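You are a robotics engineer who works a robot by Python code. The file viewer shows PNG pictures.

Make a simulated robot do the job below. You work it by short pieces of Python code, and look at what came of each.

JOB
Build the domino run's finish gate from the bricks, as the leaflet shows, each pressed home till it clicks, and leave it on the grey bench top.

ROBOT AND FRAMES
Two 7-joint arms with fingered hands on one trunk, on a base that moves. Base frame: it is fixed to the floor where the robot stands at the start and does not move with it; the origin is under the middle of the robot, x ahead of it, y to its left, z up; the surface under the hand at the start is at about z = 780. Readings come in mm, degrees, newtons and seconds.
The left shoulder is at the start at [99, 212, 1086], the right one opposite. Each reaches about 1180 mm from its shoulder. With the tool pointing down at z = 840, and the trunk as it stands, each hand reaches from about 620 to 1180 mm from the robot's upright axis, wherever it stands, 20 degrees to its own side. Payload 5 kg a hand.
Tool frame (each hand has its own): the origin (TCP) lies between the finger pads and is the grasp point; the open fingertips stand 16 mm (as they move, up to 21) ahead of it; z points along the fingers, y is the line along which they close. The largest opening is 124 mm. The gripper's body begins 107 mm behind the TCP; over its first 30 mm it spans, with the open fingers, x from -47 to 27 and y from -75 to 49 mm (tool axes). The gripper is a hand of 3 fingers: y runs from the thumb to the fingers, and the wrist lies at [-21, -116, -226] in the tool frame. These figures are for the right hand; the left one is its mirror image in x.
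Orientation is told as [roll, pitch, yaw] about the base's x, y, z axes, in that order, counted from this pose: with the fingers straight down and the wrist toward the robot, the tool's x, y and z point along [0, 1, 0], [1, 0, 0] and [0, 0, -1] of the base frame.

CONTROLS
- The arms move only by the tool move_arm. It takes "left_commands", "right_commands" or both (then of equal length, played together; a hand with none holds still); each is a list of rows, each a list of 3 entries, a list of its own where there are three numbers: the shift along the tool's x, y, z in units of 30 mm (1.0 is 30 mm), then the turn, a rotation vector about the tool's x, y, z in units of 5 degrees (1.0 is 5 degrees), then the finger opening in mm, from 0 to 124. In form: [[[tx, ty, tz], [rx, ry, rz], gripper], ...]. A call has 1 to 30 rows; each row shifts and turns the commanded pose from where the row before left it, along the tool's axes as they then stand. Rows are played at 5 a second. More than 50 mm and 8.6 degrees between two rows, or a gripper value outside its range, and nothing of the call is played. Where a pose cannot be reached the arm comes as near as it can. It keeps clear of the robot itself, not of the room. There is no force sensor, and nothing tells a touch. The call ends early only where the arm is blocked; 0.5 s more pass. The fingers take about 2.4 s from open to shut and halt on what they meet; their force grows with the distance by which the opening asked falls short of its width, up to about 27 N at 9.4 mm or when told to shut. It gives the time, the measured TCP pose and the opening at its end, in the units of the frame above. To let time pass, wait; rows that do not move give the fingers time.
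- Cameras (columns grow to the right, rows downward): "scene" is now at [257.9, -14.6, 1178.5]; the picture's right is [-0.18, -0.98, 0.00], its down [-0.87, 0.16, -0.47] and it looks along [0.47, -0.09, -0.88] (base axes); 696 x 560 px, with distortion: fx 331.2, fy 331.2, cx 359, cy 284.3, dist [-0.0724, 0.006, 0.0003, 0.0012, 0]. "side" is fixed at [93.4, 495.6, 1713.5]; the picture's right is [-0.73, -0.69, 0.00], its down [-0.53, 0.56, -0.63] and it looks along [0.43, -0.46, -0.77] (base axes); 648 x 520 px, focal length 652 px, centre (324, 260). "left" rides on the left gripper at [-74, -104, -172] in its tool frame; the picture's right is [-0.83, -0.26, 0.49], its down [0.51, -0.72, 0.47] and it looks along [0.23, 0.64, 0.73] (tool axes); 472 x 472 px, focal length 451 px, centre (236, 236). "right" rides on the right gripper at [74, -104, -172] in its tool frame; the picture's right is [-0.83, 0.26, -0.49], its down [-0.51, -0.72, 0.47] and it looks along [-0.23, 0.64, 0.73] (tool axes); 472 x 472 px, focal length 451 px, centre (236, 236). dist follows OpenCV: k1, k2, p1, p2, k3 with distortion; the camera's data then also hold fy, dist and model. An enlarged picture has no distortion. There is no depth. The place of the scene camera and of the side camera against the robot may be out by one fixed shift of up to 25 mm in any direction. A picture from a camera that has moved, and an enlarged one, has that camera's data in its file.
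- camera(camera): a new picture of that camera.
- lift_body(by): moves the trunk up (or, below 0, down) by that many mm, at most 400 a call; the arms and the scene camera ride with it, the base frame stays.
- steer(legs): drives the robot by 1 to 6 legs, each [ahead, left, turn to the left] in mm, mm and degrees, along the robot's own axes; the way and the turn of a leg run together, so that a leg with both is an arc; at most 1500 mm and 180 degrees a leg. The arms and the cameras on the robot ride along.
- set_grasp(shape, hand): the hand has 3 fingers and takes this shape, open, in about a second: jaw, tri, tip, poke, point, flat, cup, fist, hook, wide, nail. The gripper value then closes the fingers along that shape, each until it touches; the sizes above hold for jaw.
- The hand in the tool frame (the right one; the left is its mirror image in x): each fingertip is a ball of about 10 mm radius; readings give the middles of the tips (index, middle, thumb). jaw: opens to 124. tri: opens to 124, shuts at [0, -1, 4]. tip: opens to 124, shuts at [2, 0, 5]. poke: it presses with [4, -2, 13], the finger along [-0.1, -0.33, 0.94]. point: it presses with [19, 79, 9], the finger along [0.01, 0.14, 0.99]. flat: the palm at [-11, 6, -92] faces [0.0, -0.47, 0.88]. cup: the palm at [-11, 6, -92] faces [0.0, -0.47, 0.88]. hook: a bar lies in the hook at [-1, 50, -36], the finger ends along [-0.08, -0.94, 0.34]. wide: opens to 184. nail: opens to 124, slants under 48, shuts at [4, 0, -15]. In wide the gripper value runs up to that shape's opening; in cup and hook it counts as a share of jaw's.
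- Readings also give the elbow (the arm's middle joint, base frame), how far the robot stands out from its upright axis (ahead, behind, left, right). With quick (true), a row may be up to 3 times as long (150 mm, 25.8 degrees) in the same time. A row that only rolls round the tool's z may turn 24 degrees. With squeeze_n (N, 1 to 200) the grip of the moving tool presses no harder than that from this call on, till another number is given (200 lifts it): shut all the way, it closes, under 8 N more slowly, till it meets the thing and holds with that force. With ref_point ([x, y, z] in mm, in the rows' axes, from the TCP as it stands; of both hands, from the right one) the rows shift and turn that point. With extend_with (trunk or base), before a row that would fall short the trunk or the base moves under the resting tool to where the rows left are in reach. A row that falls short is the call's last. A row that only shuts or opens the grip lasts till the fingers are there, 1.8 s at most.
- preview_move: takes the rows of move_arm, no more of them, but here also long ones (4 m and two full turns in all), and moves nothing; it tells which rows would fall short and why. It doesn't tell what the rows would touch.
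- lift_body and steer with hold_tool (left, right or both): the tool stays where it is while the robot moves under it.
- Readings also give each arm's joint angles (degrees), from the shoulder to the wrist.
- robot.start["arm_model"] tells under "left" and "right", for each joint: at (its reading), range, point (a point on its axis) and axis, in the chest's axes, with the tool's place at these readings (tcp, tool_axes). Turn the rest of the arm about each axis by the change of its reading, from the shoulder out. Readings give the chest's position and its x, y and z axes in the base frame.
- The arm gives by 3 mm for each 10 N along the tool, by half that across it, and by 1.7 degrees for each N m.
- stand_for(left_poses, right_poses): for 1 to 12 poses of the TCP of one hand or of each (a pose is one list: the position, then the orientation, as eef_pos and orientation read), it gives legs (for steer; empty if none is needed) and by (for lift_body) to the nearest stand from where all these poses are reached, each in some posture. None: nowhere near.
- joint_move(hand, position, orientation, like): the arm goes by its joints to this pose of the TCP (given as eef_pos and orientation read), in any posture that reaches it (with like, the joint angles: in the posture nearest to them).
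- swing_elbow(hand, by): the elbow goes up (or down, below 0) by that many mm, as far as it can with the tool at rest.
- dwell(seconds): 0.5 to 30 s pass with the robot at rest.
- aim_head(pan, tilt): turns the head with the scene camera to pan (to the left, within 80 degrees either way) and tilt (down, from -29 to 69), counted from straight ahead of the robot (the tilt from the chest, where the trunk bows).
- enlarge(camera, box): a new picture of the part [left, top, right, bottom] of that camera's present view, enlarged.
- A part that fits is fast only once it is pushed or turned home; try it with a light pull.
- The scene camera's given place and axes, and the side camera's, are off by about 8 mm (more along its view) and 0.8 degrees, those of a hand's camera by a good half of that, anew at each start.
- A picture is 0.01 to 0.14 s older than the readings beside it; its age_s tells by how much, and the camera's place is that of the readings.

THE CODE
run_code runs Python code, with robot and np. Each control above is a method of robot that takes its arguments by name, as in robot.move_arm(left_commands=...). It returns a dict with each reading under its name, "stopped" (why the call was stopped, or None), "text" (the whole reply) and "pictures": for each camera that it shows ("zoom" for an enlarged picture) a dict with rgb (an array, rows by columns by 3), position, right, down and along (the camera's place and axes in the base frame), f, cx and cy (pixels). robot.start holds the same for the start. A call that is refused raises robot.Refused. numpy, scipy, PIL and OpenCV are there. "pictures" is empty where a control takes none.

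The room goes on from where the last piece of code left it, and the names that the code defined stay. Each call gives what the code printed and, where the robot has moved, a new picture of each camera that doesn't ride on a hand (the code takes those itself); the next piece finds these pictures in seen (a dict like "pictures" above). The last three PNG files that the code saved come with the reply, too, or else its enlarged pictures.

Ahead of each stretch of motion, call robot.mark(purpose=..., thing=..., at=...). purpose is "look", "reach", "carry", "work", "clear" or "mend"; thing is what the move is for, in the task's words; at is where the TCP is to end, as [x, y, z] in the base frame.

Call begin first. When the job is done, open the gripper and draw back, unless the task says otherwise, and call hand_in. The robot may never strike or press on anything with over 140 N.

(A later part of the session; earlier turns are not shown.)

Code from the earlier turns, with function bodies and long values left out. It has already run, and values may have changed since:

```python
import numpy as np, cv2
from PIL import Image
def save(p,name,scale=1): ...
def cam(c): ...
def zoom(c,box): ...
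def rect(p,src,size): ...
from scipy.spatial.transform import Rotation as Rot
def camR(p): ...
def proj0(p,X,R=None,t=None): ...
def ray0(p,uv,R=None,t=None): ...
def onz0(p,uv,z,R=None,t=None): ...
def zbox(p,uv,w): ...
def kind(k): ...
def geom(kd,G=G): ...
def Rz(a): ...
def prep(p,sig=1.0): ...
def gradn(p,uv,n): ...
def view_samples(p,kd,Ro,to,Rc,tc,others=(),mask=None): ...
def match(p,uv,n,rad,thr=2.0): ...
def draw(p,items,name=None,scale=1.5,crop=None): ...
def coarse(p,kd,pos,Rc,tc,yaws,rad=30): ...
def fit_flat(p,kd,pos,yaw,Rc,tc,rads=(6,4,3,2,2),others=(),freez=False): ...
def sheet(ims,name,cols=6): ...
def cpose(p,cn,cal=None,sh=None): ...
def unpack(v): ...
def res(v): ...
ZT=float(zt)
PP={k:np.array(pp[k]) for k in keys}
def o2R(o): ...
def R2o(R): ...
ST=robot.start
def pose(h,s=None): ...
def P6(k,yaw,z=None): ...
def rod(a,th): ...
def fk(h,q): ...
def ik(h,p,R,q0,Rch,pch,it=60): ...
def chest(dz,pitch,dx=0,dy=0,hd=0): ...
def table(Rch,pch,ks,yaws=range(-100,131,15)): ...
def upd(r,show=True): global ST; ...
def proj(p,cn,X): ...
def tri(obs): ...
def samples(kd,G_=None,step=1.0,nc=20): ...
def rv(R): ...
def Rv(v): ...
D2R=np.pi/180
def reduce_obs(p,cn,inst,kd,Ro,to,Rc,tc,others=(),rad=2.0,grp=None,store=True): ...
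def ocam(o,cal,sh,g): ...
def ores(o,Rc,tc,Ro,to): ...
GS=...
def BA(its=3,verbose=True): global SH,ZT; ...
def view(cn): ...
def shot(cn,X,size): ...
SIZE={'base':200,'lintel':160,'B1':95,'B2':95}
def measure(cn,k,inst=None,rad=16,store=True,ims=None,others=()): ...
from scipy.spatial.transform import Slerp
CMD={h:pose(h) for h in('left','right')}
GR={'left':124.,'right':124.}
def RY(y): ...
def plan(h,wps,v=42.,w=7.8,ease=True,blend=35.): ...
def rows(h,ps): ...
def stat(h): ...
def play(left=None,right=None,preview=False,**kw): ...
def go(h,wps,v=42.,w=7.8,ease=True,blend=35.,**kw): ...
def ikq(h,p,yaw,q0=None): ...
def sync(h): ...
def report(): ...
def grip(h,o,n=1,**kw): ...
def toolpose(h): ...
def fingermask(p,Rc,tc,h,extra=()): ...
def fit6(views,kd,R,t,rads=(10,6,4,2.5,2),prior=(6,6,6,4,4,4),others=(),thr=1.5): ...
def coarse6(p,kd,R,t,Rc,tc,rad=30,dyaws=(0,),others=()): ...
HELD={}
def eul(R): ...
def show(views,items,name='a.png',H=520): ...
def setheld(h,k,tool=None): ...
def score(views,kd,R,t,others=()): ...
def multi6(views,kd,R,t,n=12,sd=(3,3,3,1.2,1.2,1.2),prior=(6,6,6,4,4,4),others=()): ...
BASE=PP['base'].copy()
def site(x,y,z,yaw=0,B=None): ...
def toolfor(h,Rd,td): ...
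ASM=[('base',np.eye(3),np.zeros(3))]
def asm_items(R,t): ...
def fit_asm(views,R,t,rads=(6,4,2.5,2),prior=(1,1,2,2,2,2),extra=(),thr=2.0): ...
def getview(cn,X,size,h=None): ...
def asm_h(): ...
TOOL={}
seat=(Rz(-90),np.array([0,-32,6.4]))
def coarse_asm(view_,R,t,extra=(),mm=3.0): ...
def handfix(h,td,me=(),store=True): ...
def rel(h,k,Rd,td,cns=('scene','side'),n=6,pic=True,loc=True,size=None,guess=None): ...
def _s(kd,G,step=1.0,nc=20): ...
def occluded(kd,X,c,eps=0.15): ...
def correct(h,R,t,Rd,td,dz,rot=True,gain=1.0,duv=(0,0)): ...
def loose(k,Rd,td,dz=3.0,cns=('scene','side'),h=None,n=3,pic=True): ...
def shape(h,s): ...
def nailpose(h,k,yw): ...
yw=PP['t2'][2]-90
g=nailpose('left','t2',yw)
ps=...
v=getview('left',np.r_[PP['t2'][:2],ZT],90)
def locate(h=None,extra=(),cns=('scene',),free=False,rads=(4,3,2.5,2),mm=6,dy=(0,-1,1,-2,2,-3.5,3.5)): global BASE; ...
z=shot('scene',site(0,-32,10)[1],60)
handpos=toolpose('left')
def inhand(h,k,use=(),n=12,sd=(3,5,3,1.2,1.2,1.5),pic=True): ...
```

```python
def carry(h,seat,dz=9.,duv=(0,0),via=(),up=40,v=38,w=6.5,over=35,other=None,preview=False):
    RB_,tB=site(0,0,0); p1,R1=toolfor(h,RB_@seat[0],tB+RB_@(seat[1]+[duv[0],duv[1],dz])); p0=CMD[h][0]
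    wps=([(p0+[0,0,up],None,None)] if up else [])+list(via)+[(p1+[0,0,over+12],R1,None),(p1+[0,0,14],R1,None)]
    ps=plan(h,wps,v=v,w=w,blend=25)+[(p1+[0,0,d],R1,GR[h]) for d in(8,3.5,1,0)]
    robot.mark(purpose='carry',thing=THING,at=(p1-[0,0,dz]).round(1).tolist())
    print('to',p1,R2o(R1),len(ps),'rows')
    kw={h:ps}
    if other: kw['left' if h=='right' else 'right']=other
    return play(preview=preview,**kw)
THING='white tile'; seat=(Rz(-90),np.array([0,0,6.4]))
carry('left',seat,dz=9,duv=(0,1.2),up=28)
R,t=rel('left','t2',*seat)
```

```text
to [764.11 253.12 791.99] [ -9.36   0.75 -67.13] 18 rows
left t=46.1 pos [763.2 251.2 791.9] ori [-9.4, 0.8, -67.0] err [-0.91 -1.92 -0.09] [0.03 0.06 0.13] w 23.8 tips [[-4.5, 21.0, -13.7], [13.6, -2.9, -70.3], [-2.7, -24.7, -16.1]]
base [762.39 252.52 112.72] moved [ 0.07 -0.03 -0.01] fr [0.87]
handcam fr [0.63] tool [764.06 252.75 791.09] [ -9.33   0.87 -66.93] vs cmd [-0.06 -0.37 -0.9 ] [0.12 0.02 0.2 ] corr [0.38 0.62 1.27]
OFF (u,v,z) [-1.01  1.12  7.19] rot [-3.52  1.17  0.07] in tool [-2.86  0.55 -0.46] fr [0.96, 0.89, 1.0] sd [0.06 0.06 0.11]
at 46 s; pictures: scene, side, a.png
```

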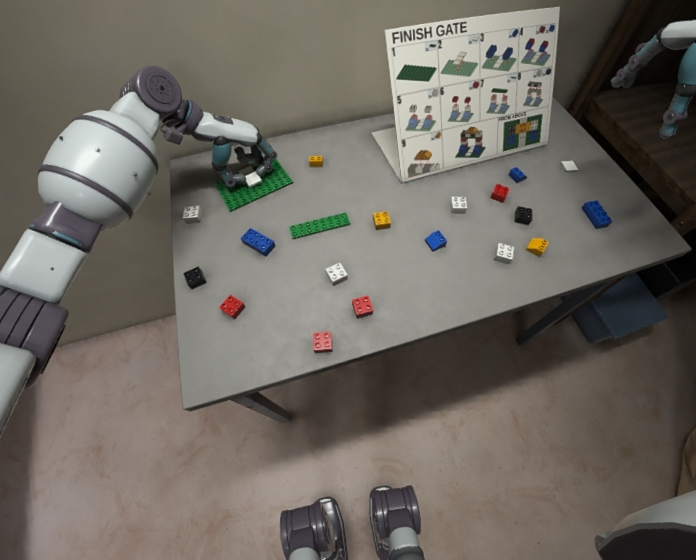

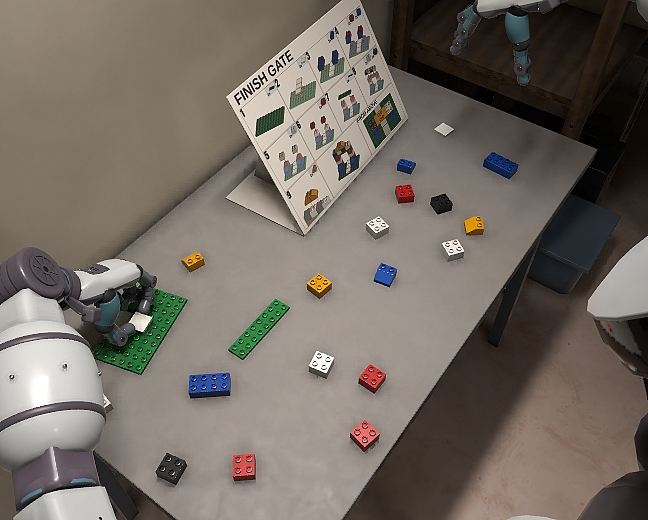

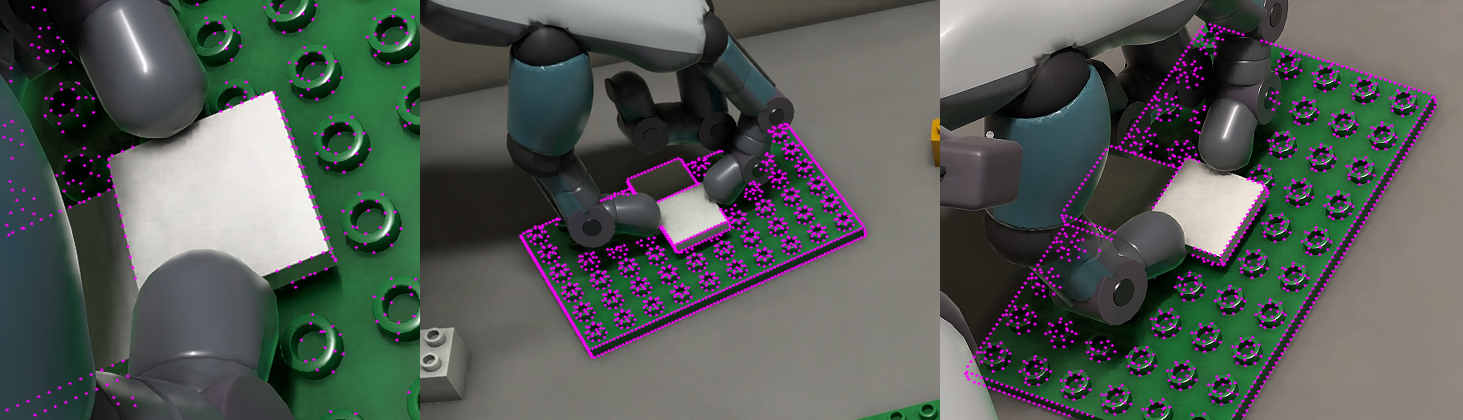

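```python
_fm=fingermask
BODY=np.array([(0,105),(60,90),(130,120),(138,195),(165,280),(188,380),(215,395),(215,472),(0,472)],float)
def fingermask(p,Rc,tc,h,extra=()):
    m=_fm(p,Rc,tc,h).astype(np.uint8)
    if np.linalg.norm(tc-toolpose(h)[0])<260:
        B=BODY.copy()
        if h=='right': B[:,0]=472-B[:,0]
        B=(B-236)/450.6*p['f']+[p['cx'],p['cy']]; cv2.fillPoly(m,[B.astype(np.int32)],0)
    return m>0
def seatpath(h,R,t,seat,steps,rot=True):
    out=[]
    for du,dv,dz in steps:
        p,Rr=correct(h,R,t,*seat,dz,rot=rot,duv=(du,dv)); out.append((p,Rr,GR[h]))
    return out
play(left=seatpath('left',R,t,seat,[(0,.7,7.2),(0,.6,5.4),(0,.2,4.4),(0,.1,3.2),(0,.1,2.2)]))
R,t=rel('left','t2',*seat)
```

```text
left t=47.3 pos [764.6 253.4 788.7] ori [-12.9, 1.9, -67.1] err [ 0.   -1.04  1.86] [-0.02  0.01  0.19] w 23.8 tips [[-4.5, 21.0, -13.7], [13.6, -2.9, -70.3], [-2.7, -24.7, -16.1]]
base [761.95 252.67 112.74] moved [-0.44  0.15  0.02] fr [0.87]
handcam fr [0.82] tool [764.23 254.18 787.44] [-12.87   2.03 -67.11] vs cmd [-0.37 -0.26  0.59] [0.11 0.03 0.18] corr [-0.13  1.44  1.81]
OFF (u,v,z) [-0.13 -0.03  3.65] rot [-0.01  0.26 -0.04] in tool [-2.82  0.6  -0.43] fr [0.86, 0.88, 0.79] sd [0.05 0.07 0.09]
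at 47 s; pictures: scene, side, a.png
```

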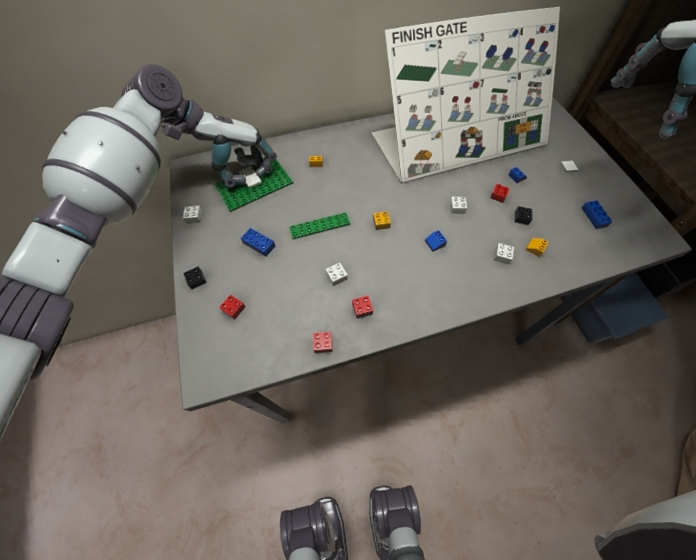

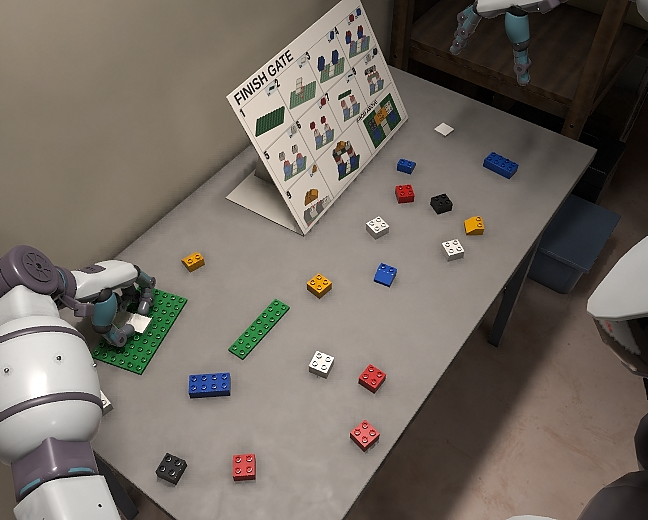

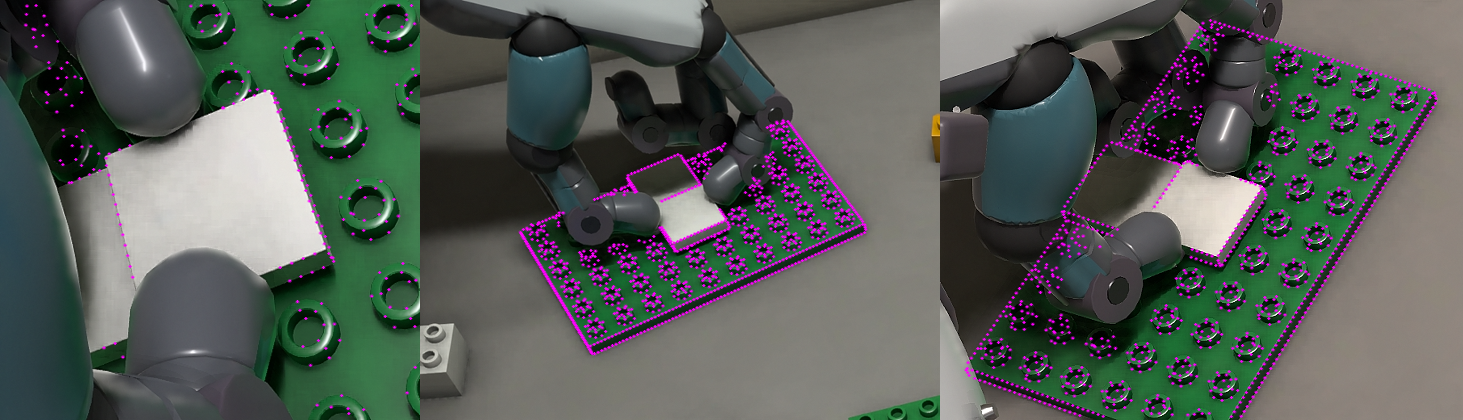

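```python
def pokepose(h,top,yaw): return top-RY(yaw)@[-5 if h=='left' else 5,-5.5,12.5]
def tile_release(h,seat,yaw):
    top=site(*(seat[1]+[0,0,6.4]))[1]; pp=pokepose(h,top,yaw)
    robot.mark(purpose='work',thing=THING,at=pp.round(1).tolist())
    grip(h,40)
    go(h,[(CMD[h][0]+[0,0,12],None,None),(pp+[0,0,22],yaw,None)],v=16,w=5,blend=6)
    shape(h,'poke')
def poke(h,top,yaw,depth=7,start=5):
    pp=pokepose(h,top,yaw)
    ps=plan(h,[(pp+[0,0,start],yaw,0)],v=10,ease=False)+[(pp+[0,0,d],RY(yaw),0) for d in list(np.arange(start-3,-depth+0.1,-3))+[-depth,-depth]]
    play(**{h:ps},squeeze_n=200)
yb=BASE[2]-180
tile_release('left',seat,yb)
R,t=loose('t2',*seat,h='left',pic=False)
e=site(0,0,0)[0].T@(t-site(*seat[1])[1])
if abs(e[:2]).max()<0.6 and e[2]<4:
    poke('left',site(0,0,12.8)[1],yb)
    loose('t2',*seat,dz=1.0,h='left')
```

```text
left t=48.7 pos [764.5 253.3 788.4] ori [-12.9, 1.9, -67.1] err [-0.1  -1.14  1.56] [-0.02  0.01  0.19] w 38.6 tips [[-3.9, 29.7, -14.5], [13.0, -4.2, -58.4], [-1.9, -30.9, -15.6]]
left t=50.2 pos [768.7 246.8 825.3] ori [-0.2, 0.4, -67.0] err [ 0.01 -2.73 -0.41] [0.29 0.34 0.26] w 38.9 tips [[-3.9, 29.7, -14.5], [13.8, -4.3, -57.4], [-1.9, -30.9, -15.6]]
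base [762.08 252.76 112.77] moved [0.13 0.09 0.03] fr [0.92]
handcam fr [0.76] tool [769.01 249.59 825.57] [ -0.11   0.3  -67.14] vs cmd [ 0.33  0.06 -0.13] [0.23 0.22 0.13] corr [ 0.9   1.39 -0.88]
PART t2 OFF [-0.23 -0.13  3.19] rot [-0.11 -0.07  0.1 ] fr [0.8, 0.93, 0.89] sd [0.06 0.05 0.11]
left t=53.4 pos [768.9 246.6 807.2] ori [-0.2, -0.2, -67.1] err [ 0.08 -3.02 10.49] [-0.26  0.11  0.16] w 0.0 tips [[-4.6, -1.7, 3.1], [13.1, -3.5, -57.1], [-9.6, -4.7, -49.4]]
base [762.03 252.77 112.76] moved [-0.05  0.01 -0.  ] fr [0.9]
handcam fr [0.82] tool [769.36 248.71 806.21] [ -0.12  -0.18 -67.11] vs cmd [ 0.55 -0.91  9.5 ] [-0.21  0.04  0.15] corr [-0.07  1.15  0.65]
PART t2 OFF [-1.16 -0.79 -0.4 ] rot [ 0.56  3.35 -3.86] fr [0.44, 0.45, 0.6] sd [0.13 0.13 0.29]
at 53 s; pictures: scene, side, a.png
```

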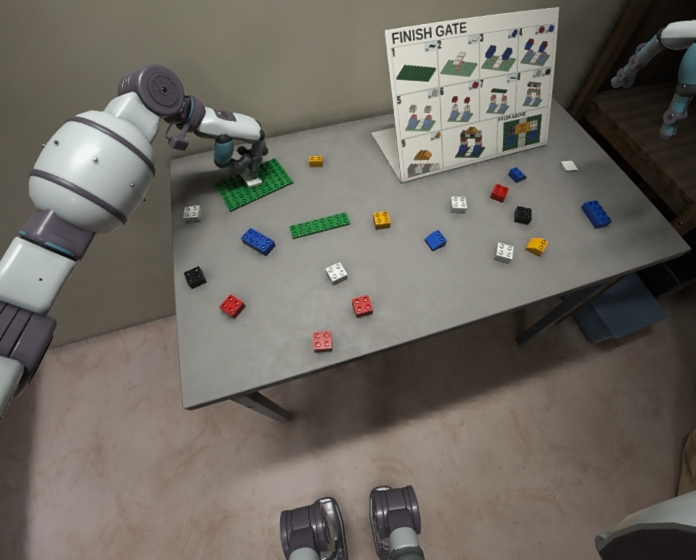

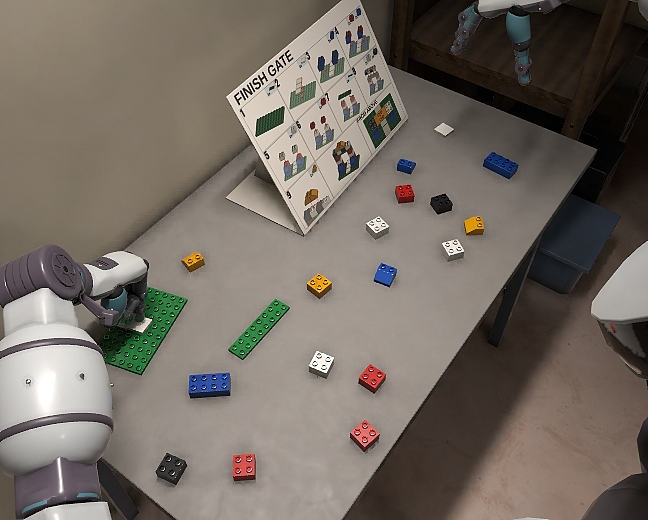

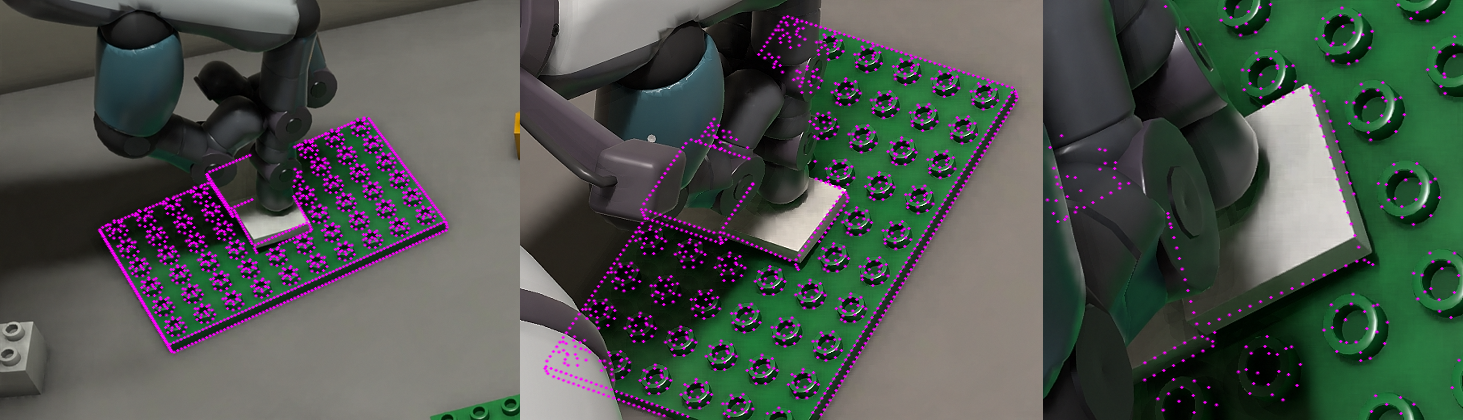

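```python
def zscan(k,seat,h=None,cns=('scene','side'),pic=True,zs=np.arange(-1,5.01,.25),size=None):
    RB_,tB=site(0,0,0); kd=kind(k); items=[x for x,a in zip(asm_items(RB_,tB),ASM) if a[0]!=k]; R,t=RB_@seat[0],tB+RB_@seat[1]; size=size or SIZE.get(k,60)
    V=[getview(cn,t+[0,0,8],size,h) for cn in cns]; nm=list(cns)
    if h:
        dR,dt,w=handfix(h,seat[1],[(kd,R,t)]); v=getview(h,t+[0,0,8],size,h)
        if v is not None: V.append((v[0],dR@v[1],dR@v[2]+dt)); nm.append(h)
    S=np.array([score(V,kd,R,t+[0,0,z],items) for z in zs])
    print(k,'gap:',{n:(float(zs[S[:,j].argmax()]),round(float(S[:,j].max()),1),round(float(np.median(S[:,j])),1)) for j,n in enumerate(nm)},'all',zs[S.sum(1).argmax()])
    if pic: Image.fromarray(np.hstack([cv2.resize(v[0]['rgb'],(int(500*v[0]['rgb'].shape[1]/v[0]['rgb'].shape[0]),500)) for v in V])).save('a.png')
    return zs[S.sum(1).argmax()]
zscan('t2',seat,'left')
```

```text
handcam fr [0.81] tool [769.36 248.71 806.21] [ -0.12  -0.18 -67.11] vs cmd [ 0.55 -0.91  9.5 ] [-0.21  0.04  0.15] corr [-0.07  1.15  0.65]
t2 gap: {'scene': (1.0, 5.1, 4.8), 'side': (0.0, 4.2, 3.2), 'left': (-1.0, 3.1, 2.5)} all 0.25
at 53 s; pictures: a.png
```

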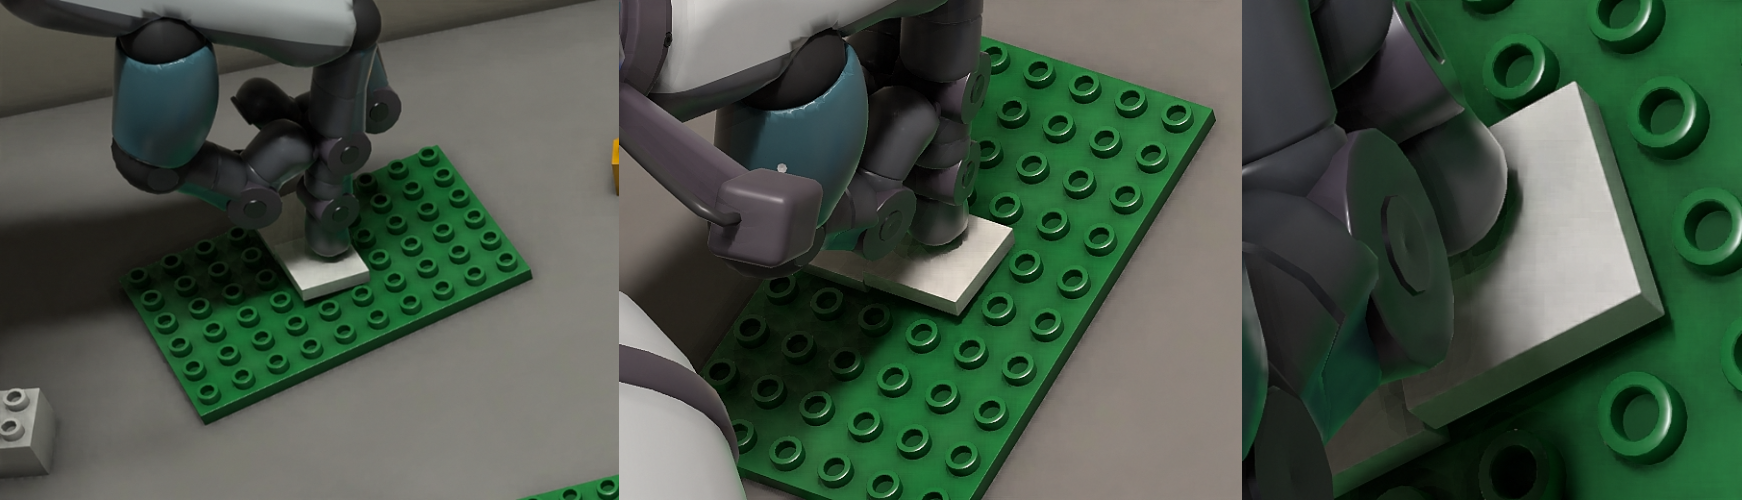

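```python
RB_,tB=site(0,0,0); kd=kind('t2'); items=asm_items(RB_,tB); R,t=RB_@seat[0],tB+RB_@seat[1]
V=[getview(cn,t+[0,0,8],60,'left') for cn in('scene','side')]; dR,dt,w=handfix('left',seat[1],[(kd,R,t)]); v=getview('left',t+[0,0,8],60,'left'); V.append((v[0],dR@v[1],dR@v[2]+dt))
R2,t2,info=multi6(V,kd,Rv(RB_@[0,-5*D2R,0])@R,t+[0,0,1.6],n=12,others=items,sd=(2,2,.5,.3,.3,.7),prior=(6,6,1,1,1,3))
print(RB_.T@(t2-t),rv(RB_.T@R2@seat[0].T)/D2R,info); show(V,[(kd,R2,t2)]+items,H=480)
tp,tR=TOOL['left']; print(RB_.T@(tp+tR@np.array(ST['left_fingertips'][0])-t))
```

```text
handcam fr [0.82] tool [769.37 248.7  806.2 ] [ -0.12  -0.18 -67.11] vs cmd [ 0.55 -0.91  9.49] [-0.21  0.04  0.15] corr [-0.07  1.15  0.64]
[ 0.04 -0.09  2.11] [-0.19 -8.66 -0.02] {'sd': array([0.21, 0.24, 0.13, 0.07, 0.05, 0.13]), 'fr': [0.91, 0.86, 0.86], 's': array([5.58, 5.02, 5.14])}
[-4.91 -0.58 18.3 ]
at 53 s; pictures: a.png
```

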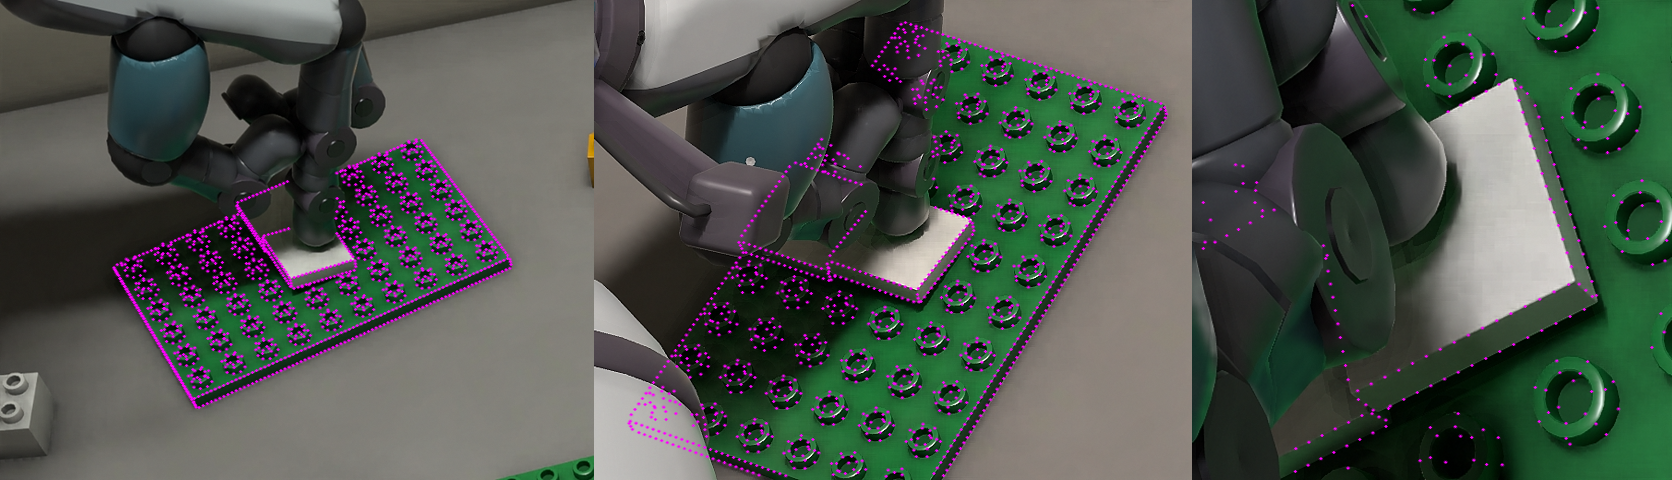

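```python
robot.mark(purpose='work',thing='white tile',at=(TOOL['left'][0]+RB_@[11,0.6,-1.5]).round(1).tolist())
p0,R0c=CMD['left']; du=RB_@np.array([11,0.6,0])
zc=9.5
play(left=[(p0+[0,0,6],R0c,0),(p0+[0,0,11],R0c,0),(p0+[0,0,15]+du*.3,R0c,0),(p0+[0,0,15]+du,R0c,0)]+[(p0+du+[0,0,d],R0c,0) for d in(12,8,4,1,-1,-1)])
def seated(k,seat,h=None,n=10,cns=('scene','side'),pic=True,dz=1.0):
    RB_,tB=site(0,0,0); kd=kind(k); R,t=RB_@seat[0],tB+RB_@seat[1]; locate(h,[(kd,R,t)]); RB_,tB=site(0,0,0); R,t=RB_@seat[0],tB+RB_@seat[1]
    items=[x for x,a in zip(asm_items(RB_,tB),ASM) if a[0]!=k]; size=SIZE.get(k,60)
    V=[getview(cn,t+[0,0,8],size,h) for cn in cns]
    if h:
        dR,dt,w=handfix(h,seat[1],[(kd,R,t)]); v=getview(h,t+[0,0,8],size,h)
        if v is not None: V.append((v[0],dR@v[1],dR@v[2]+dt))
    best=None
    for a,b,z in((0,0,0),(0,0,3.3),(7,0,1.8),(-7,0,1.8),(0,7,1.8),(0,-7,1.8),(0,0,1.5)):
        s=1 if kd[1]<=2 else 0.3
        R2,t2,info=fit6(V,kd,Rv(RB_@[a*D2R*s,b*D2R*s,0])@R,t+[0,0,z],prior=(5,5,1,.7,.7,3),others=items,rads=(6,4,2.5,2)); sc=score(V,kd,R2,t2,items).sum()
        if best is None or sc>best[0]: best=(sc,R2,t2,info)
    sc,R2,t2,info=best; e=RB_.T@(t2-t); er=rv(RB_.T@R2@seat[0].T)/D2R
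    print('SEAT',k,'off',e,'rot',er,'fr',info['fr'])
    if pic: show(V,[(kd,R2,t2)],H=420)
    return e,er
seated('t2',seat,'left')
```

```text
left t=55.7 pos [765.  257.6 806.3] ori [-0.2, -0.3, -67.1] err [ 0.99 -1.93 10.59] [-0.35  0.07  0.16] w 0.0 tips [[-4.8, 0.0, 2.6], [13.1, -3.5, -57.1], [-9.1, -5.2, -49.9]]
base [762.05 252.89 112.76] moved [0.02 0.12 0.  ] fr [0.9]
handcam fr [0.82] tool [765.54 258.24 806.22] [ -0.1   -0.21 -67.07] vs cmd [ 1.54 -1.29 10.51] [-0.23  0.01  0.19] corr [0.2  1.19 0.93]
SEAT t2 off [-0.32 -0.22 -0.5 ] rot [-0.54  0.28  0.04] fr [0.82, 0.77, 0.74]
at 56 s; pictures: scene, side, a.png
```

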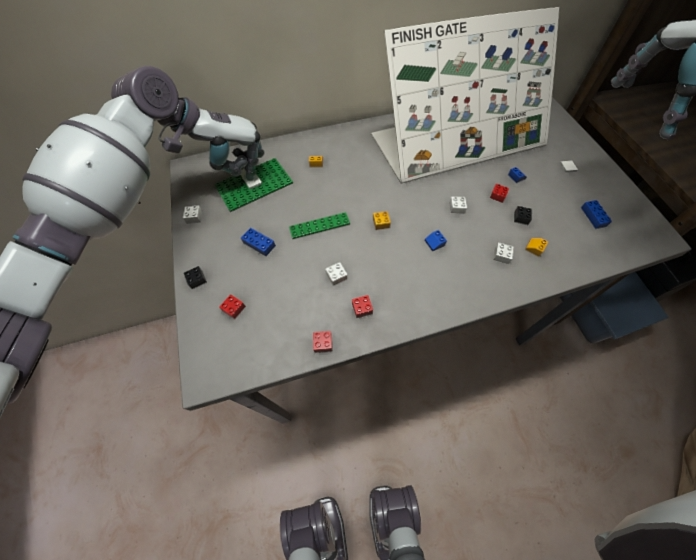

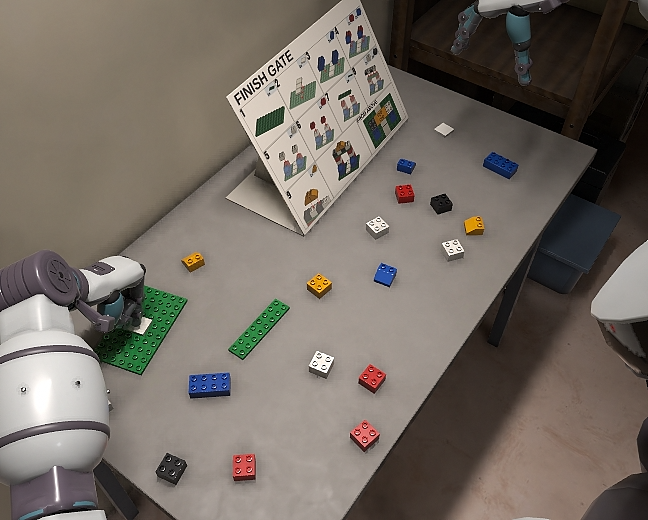

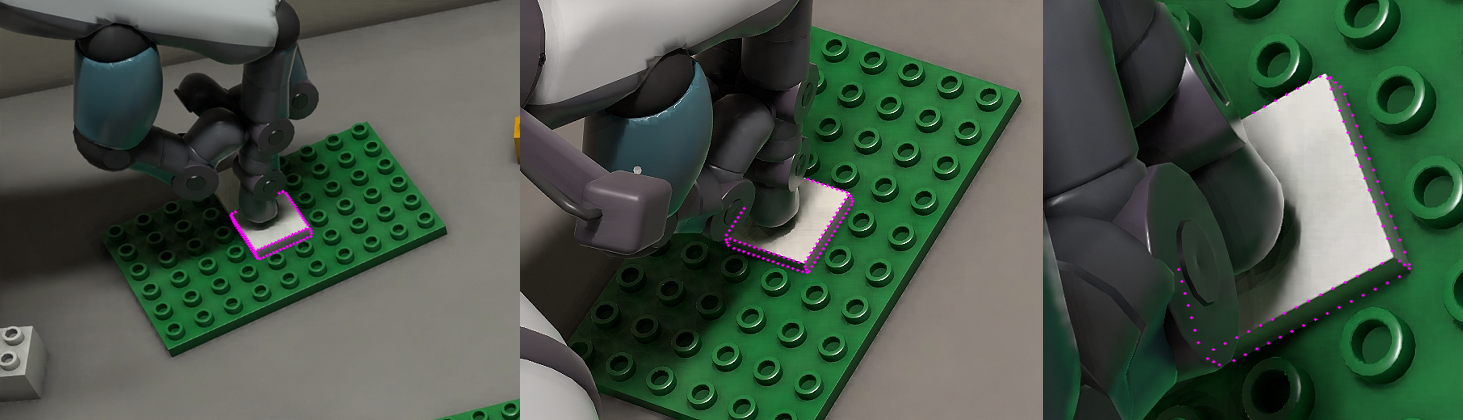

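```python
robot.mark(purpose='clear',thing='white tile',at=[570,420,900])
p0,R0c=CMD['left']
play(left=[(p0+[0,0,d],R0c,0) for d in(5,10,14,24,45)])
robot.mark(purpose='reach',thing='white tile',at=[*PP['t3'][:2].round(1),774])
shape('right','nail')
yw=PP['t3'][2]-90; g=nailpose('right','t3',yw)
psr=plan('right',[(g+[-25,10,90],yw,46),(g+[0,0,50],yw,42),(g+[0,0,28],yw,42)],v=30,blend=20)+[(g+[0,0,d],RY(yw),42) for d in(20,16)]
psl=plan('left',[([720,290,875],None,None),([570,420,900],-45,None)],v=30)
play(left=psl,right=psr)
e,er=seated('t2',seat); ASM.append(('t2',*seat))
measure('right','t3',rad=40); 
z=shot('side',site(0,-16,10)[1],80); save(z,'b.png',1.3); save(view('right'),'c.png',1.3)
```

```text
left t=57.8 pos [763.9 258.5 839.5] ori [-0.2, 0.3, -67.2] err [-0.11 -1.03 -1.21] [0.2  0.3  0.06] w 0.0 tips [[-3.8, 1.0, 4.1], [13.1, -3.5, -57.1], [-9.2, -4.4, -49.4]]
left t=61.9 pos [570.8 418.5 900.4] ori [0.1, 0.1, -45.1] err [ 0.8 -1.5  0.4] [ 0.14 -0.   -0.1 ] w 0.0 tips [[-3.8, 1.0, 4.1], [13.1, -3.5, -57.1], [-9.2, -4.4, -49.4]]
right t=61.9 pos [ 695.6 -525.6  792. ] ori [0.0, -0.1, -1.8] err [ 0.13 -0.02  1.89] [-0.   -0.1   0.19] w 43.0 tips [[2.2, 30.8, -15.0], [-12.6, -4.0, -56.7], [2.0, -32.4, -15.9]]
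base [762.08 252.77 112.77] moved [ 0.04 -0.12  0.  ] fr [0.93]
SEAT t2 off [0.05 0.08 0.36] rot [-1.73 -0.29  0.44] fr [0.84, 0.99]
right t3 score 5.4 d [ 0.2  -2.13  0.08] dz -0.7 e 0.24 fr 0.72
at 62 s; pictures: scene, side, a.png, b.png, c.png
```

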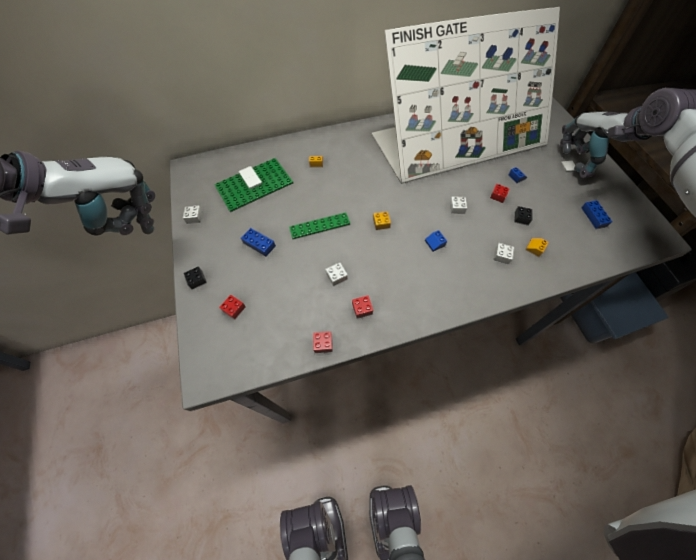

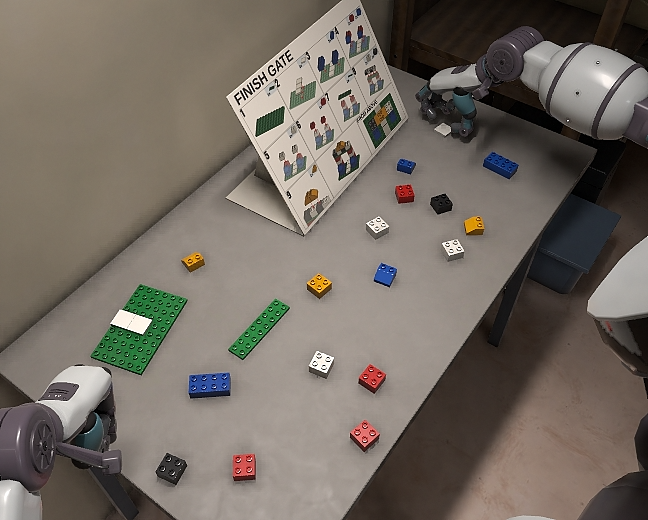

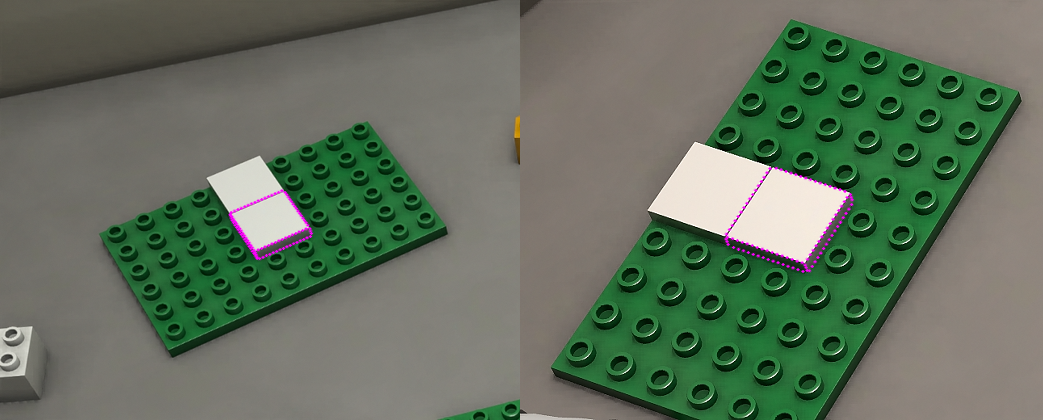

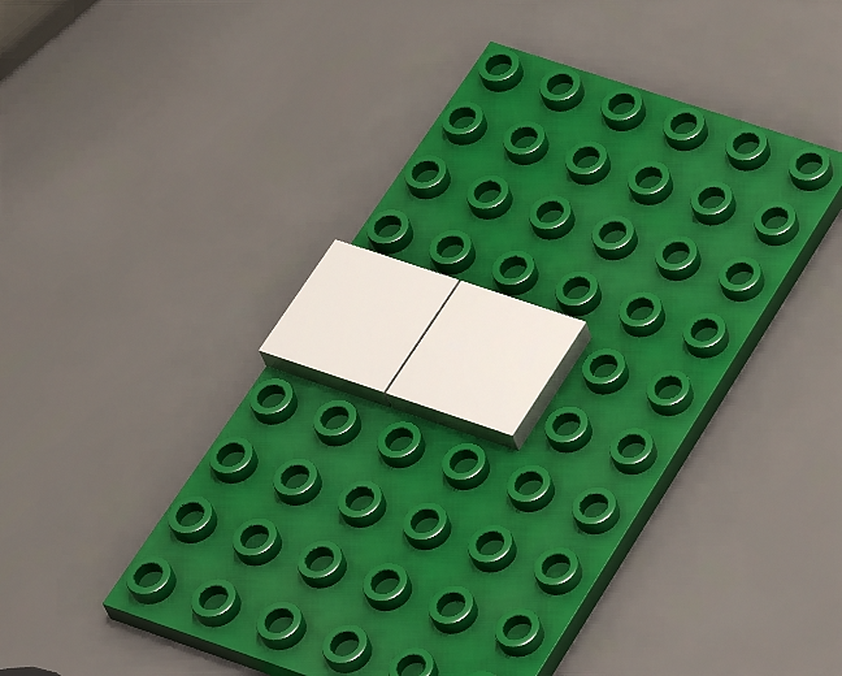

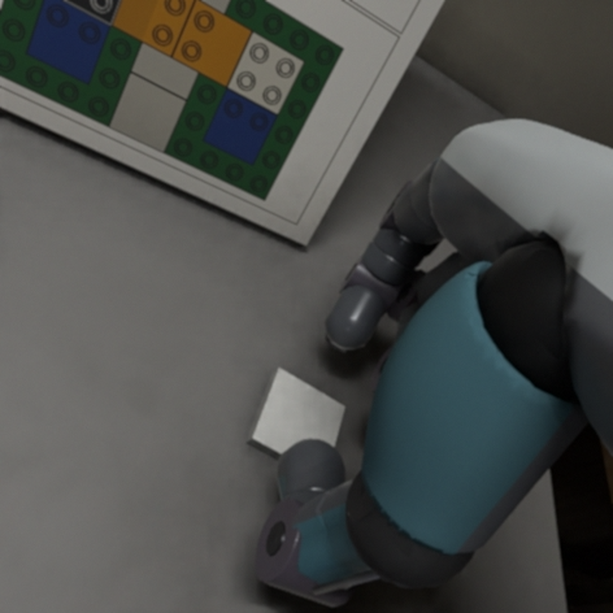

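```python
g=g+[0,-1.2,-1.0]
play(right=[(g+[0,0,d],RY(yw),42) for d in(9,3,0,0)])
print(toolpose('right')[0]-CMD['right'][0])
tp0=toolpose('right')
grip('right',0,squeeze_n=6)
setheld('right','t3',tp0); HELD['right']=(HELD['right'][0]@Rz(0),HELD['right'][1]+[0,0,2.5]); print(HELD['right'][1])
robot.mark(purpose='carry',thing='white tile',at=[733,240,787])
go('right',[(CMD['right'][0]+[0,0,26],None,None)],v=9,ease=False)
R,t=inhand('right','t3',n=20,sd=(7,4,3,1.2,1.2,1.5))
```

```text
right t=63.0 pos [ 694.9 -526.4  773.9] ori [0.0, -0.3, -1.8] err [-0.57  0.38  0.79] [-0.01 -0.3   0.19] w 43.2 tips [[4.3, 30.3, -14.8], [-12.6, -4.0, -56.7], [2.0, -32.4, -15.9]]
[-0.03 -0.53  1.67]
right t=64.4 pos [ 694.7 -526.5  773.9] ori [0.0, -0.4, -1.7] err [-0.77  0.28  0.79] [-0.01 -0.4   0.29] w 25.9 tips [[5.8, 21.6, -15.1], [-12.9, -5.5, -60.7], [3.3, -25.4, -17.1]]
[ 4.93 -0.99 -1.13]
right t=65.5 pos [ 695.2 -525.7  799. ] ori [0.0, -0.3, -1.7] err [-0.27  1.08 -0.11] [-0.01 -0.3   0.29] w 23.6 tips [[5.2, 20.8, -13.3], [-13.2, -2.7, -69.5], [2.9, -25.0, -16.4]]
held t3 [ 700.9  -524.85  799.19] [-1.76 18.17 89.54] in tool [2.29 3.56 0.37] {'sd': array([0.59, 0.54, 0.18, 0.24, 0.12, 0.29]), 'fr': [0.89], 's': array([5.58])}
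at 66 s; pictures: scene, side, a.png
```

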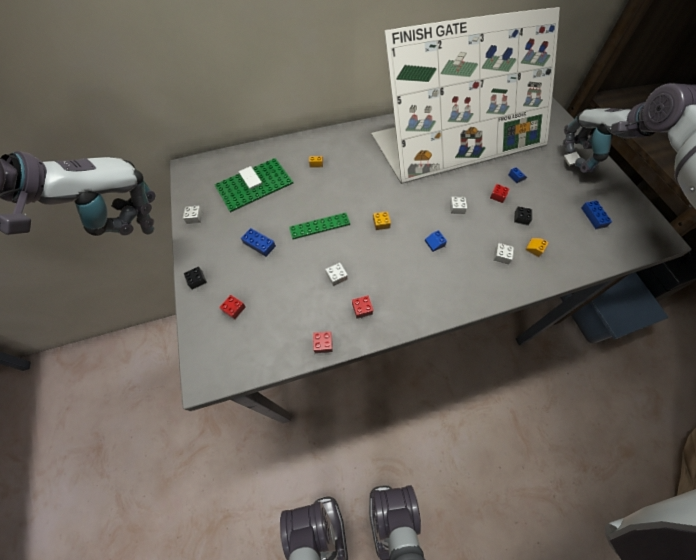

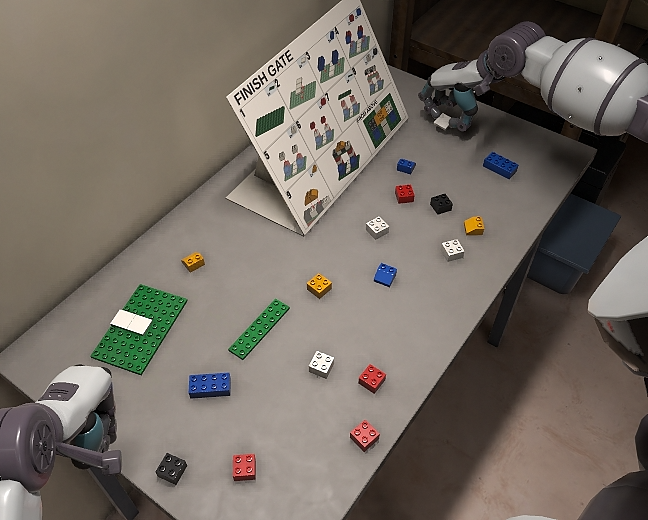

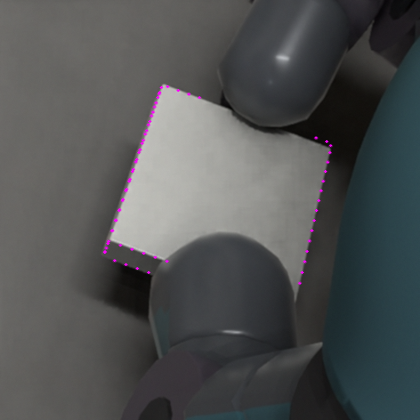

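```python
H1=HELD['right']
for cn in('scene','side'):
    tp,tR=toolpose('right'); v=getview(cn,tp,70,'right'); R2,t2,info=multi6([v],kind('t3'),R,t,n=12,sd=(2,2,2,2,2,2),prior=(3,3,3,2,2,2)); print(cn,t2,eul(R2),info)
RB_,tB=site(0,0,0)
def pickseat(h,xyz,yaws,want):
    RB_,tB=site(0,0,0); best=None
    for y in yaws:
        p,R=toolfor(h,RB_@Rz(y),tB+RB_@np.array(xyz,float)); d=np.linalg.norm(rv(R@RY(want).T))
        if best is None or d<best[0]: best=(d,y)
    return Rz(best[1]),np.array(xyz,float)
seat=pickseat('right',(0,32,6.4),(0,90,180,270),113)
p1,R1=toolfor('right',RB_@seat[0],tB+RB_@seat[1]); print(p1,R2o(R1))
sl=Slerp([0,1],Rot.from_matrix([CMD['right'][1],R1]))
via=[([620,-400,865],sl(.18).as_matrix(),None),([600,-100,865],sl(.55).as_matrix(),None),([650,120,850],sl(.88).as_matrix(),None)]
print(carry('right',seat,dz=12,duv=(0,1.5),up=25,via=via,v=44,w=7.5,preview=True))
q=ik('right',p1,R1,ST['right_joint angles'],np.array(ST['chest axes']).T,np.array(ST['chest position'])); print(q)
```

```text
scene [ 700.25 -524.63  798.6 ] [-1.24 15.2  89.88] {'sd': array([0.54, 0.61, 0.66, 1.08, 1.24, 1.06]), 'fr': [0.92], 's': array([5.63])}
side [ 699.82 -525.49  797.83] [-0.9  14.97 89.65] {'sd': array([0.52, 0.65, 0.7 , 0.81, 1.33, 1.2 ]), 'fr': [0.95], 's': array([5.77])}
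[736.02 237.9  784.58] [ 18.06   2.03 111.46]
to [734.63 237.32 796.58] [ 18.06   2.03 111.46] 26 rows
every row is in reach
right fingertips at the last pose, as now bent (base frame): [[726.0, 257.0, 811.0], [767.0, 249.0, 859.0], [746.0, 215.0, 814.0]]
(array([100.99,  -4.74, -81.09,  20.69, 110.69, -92.02, -82.65]), np.True_, np.float64(18.26430363418234), array([ 457.7 ,   14.23, 1098.64]))
at 66 s; pictures: scene, side, 311_zoom.png, 313_zoom.png
```

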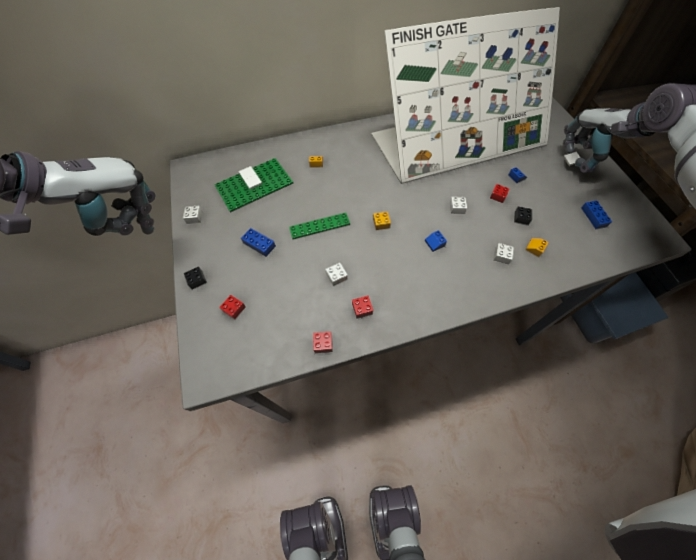

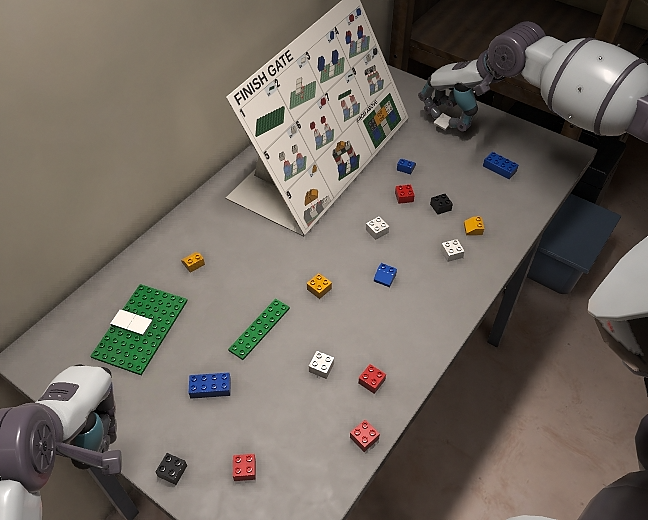

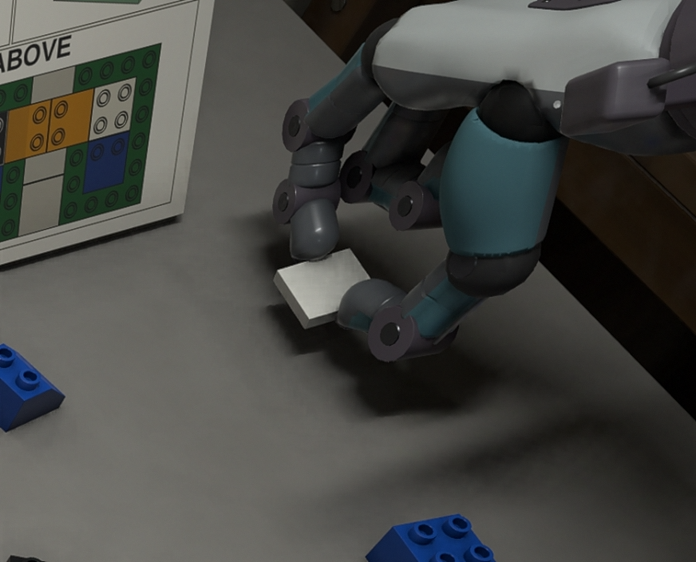

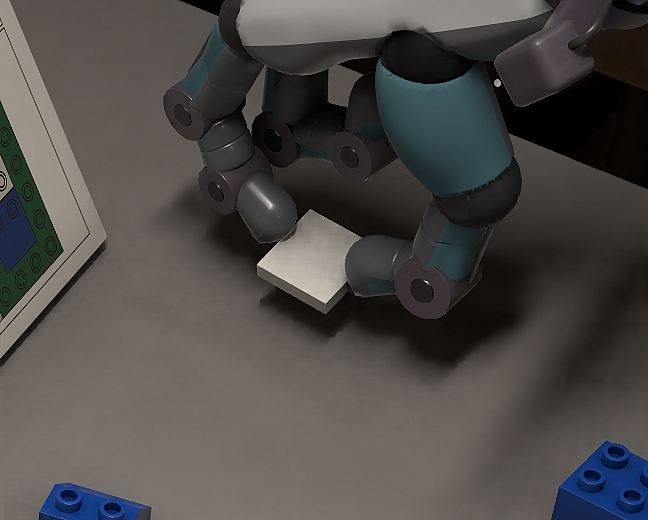

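```python
tp,tR=toolpose('right'); HELD['right']=(tR.T@Rot.from_euler('xyz',[-1.1,15.3,89.7],degrees=True).as_matrix(),np.array([3.0,1.5,0.0]))
p1,R1=toolfor('right',RB_@seat[0],tB+RB_@seat[1]); sl=Slerp([0,1],Rot.from_matrix([CMD['right'][1],R1]))
via=[([620,-400,865],sl(.18).as_matrix(),None),([600,-100,865],sl(.55).as_matrix(),None),([650,120,850],sl(.88).as_matrix(),None)]
carry('right',seat,dz=12,duv=(0,1.5),up=25,via=via,v=44,w=7.5)
print(ST['right_joint angles'],ST['chest position'])
R,t=rel('right','t3',*seat,n=12)
```

```text
to [734.44 239.44 796.06] [ 15.2    1.35 111.29] 26 rows
right t=71.1 pos [734.5 239.2 795.5] ori [15.2, 1.4, 111.1] err [ 0.06 -0.24 -0.56] [-0.05 -0.02 -0.19] w 23.7 tips [[5.2, 20.8, -13.3], [-14.0, -1.7, -70.9], [2.9, -25.0, -16.4]]
[93.8, -1.5, -54.3, 33.6, 84.7, -96.0, -76.5] [-14.8, 151.2, 1239.4]
base [761.88 252.69 112.77] moved [-0.2  -0.07  0.  ] fr [0.7]
handcam fr [0.0] tool [735.33 239.6  795.8 ] [ 15.14   1.36 111.03] vs cmd [ 0.89  0.16 -0.26] [ 0.02 -0.06 -0.26] corr [-1.28  0.33  0.56]
OFF (u,v,z) [-1.64 -2.17 11.37] rot [-3.21  1.17 -0.85] in tool [ 0.38  0.14 -0.3 ] fr [0.0, 0.69, 0.67] sd [0.17 0.14 0.21]
at 71 s; pictures: scene, side, a.png
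```

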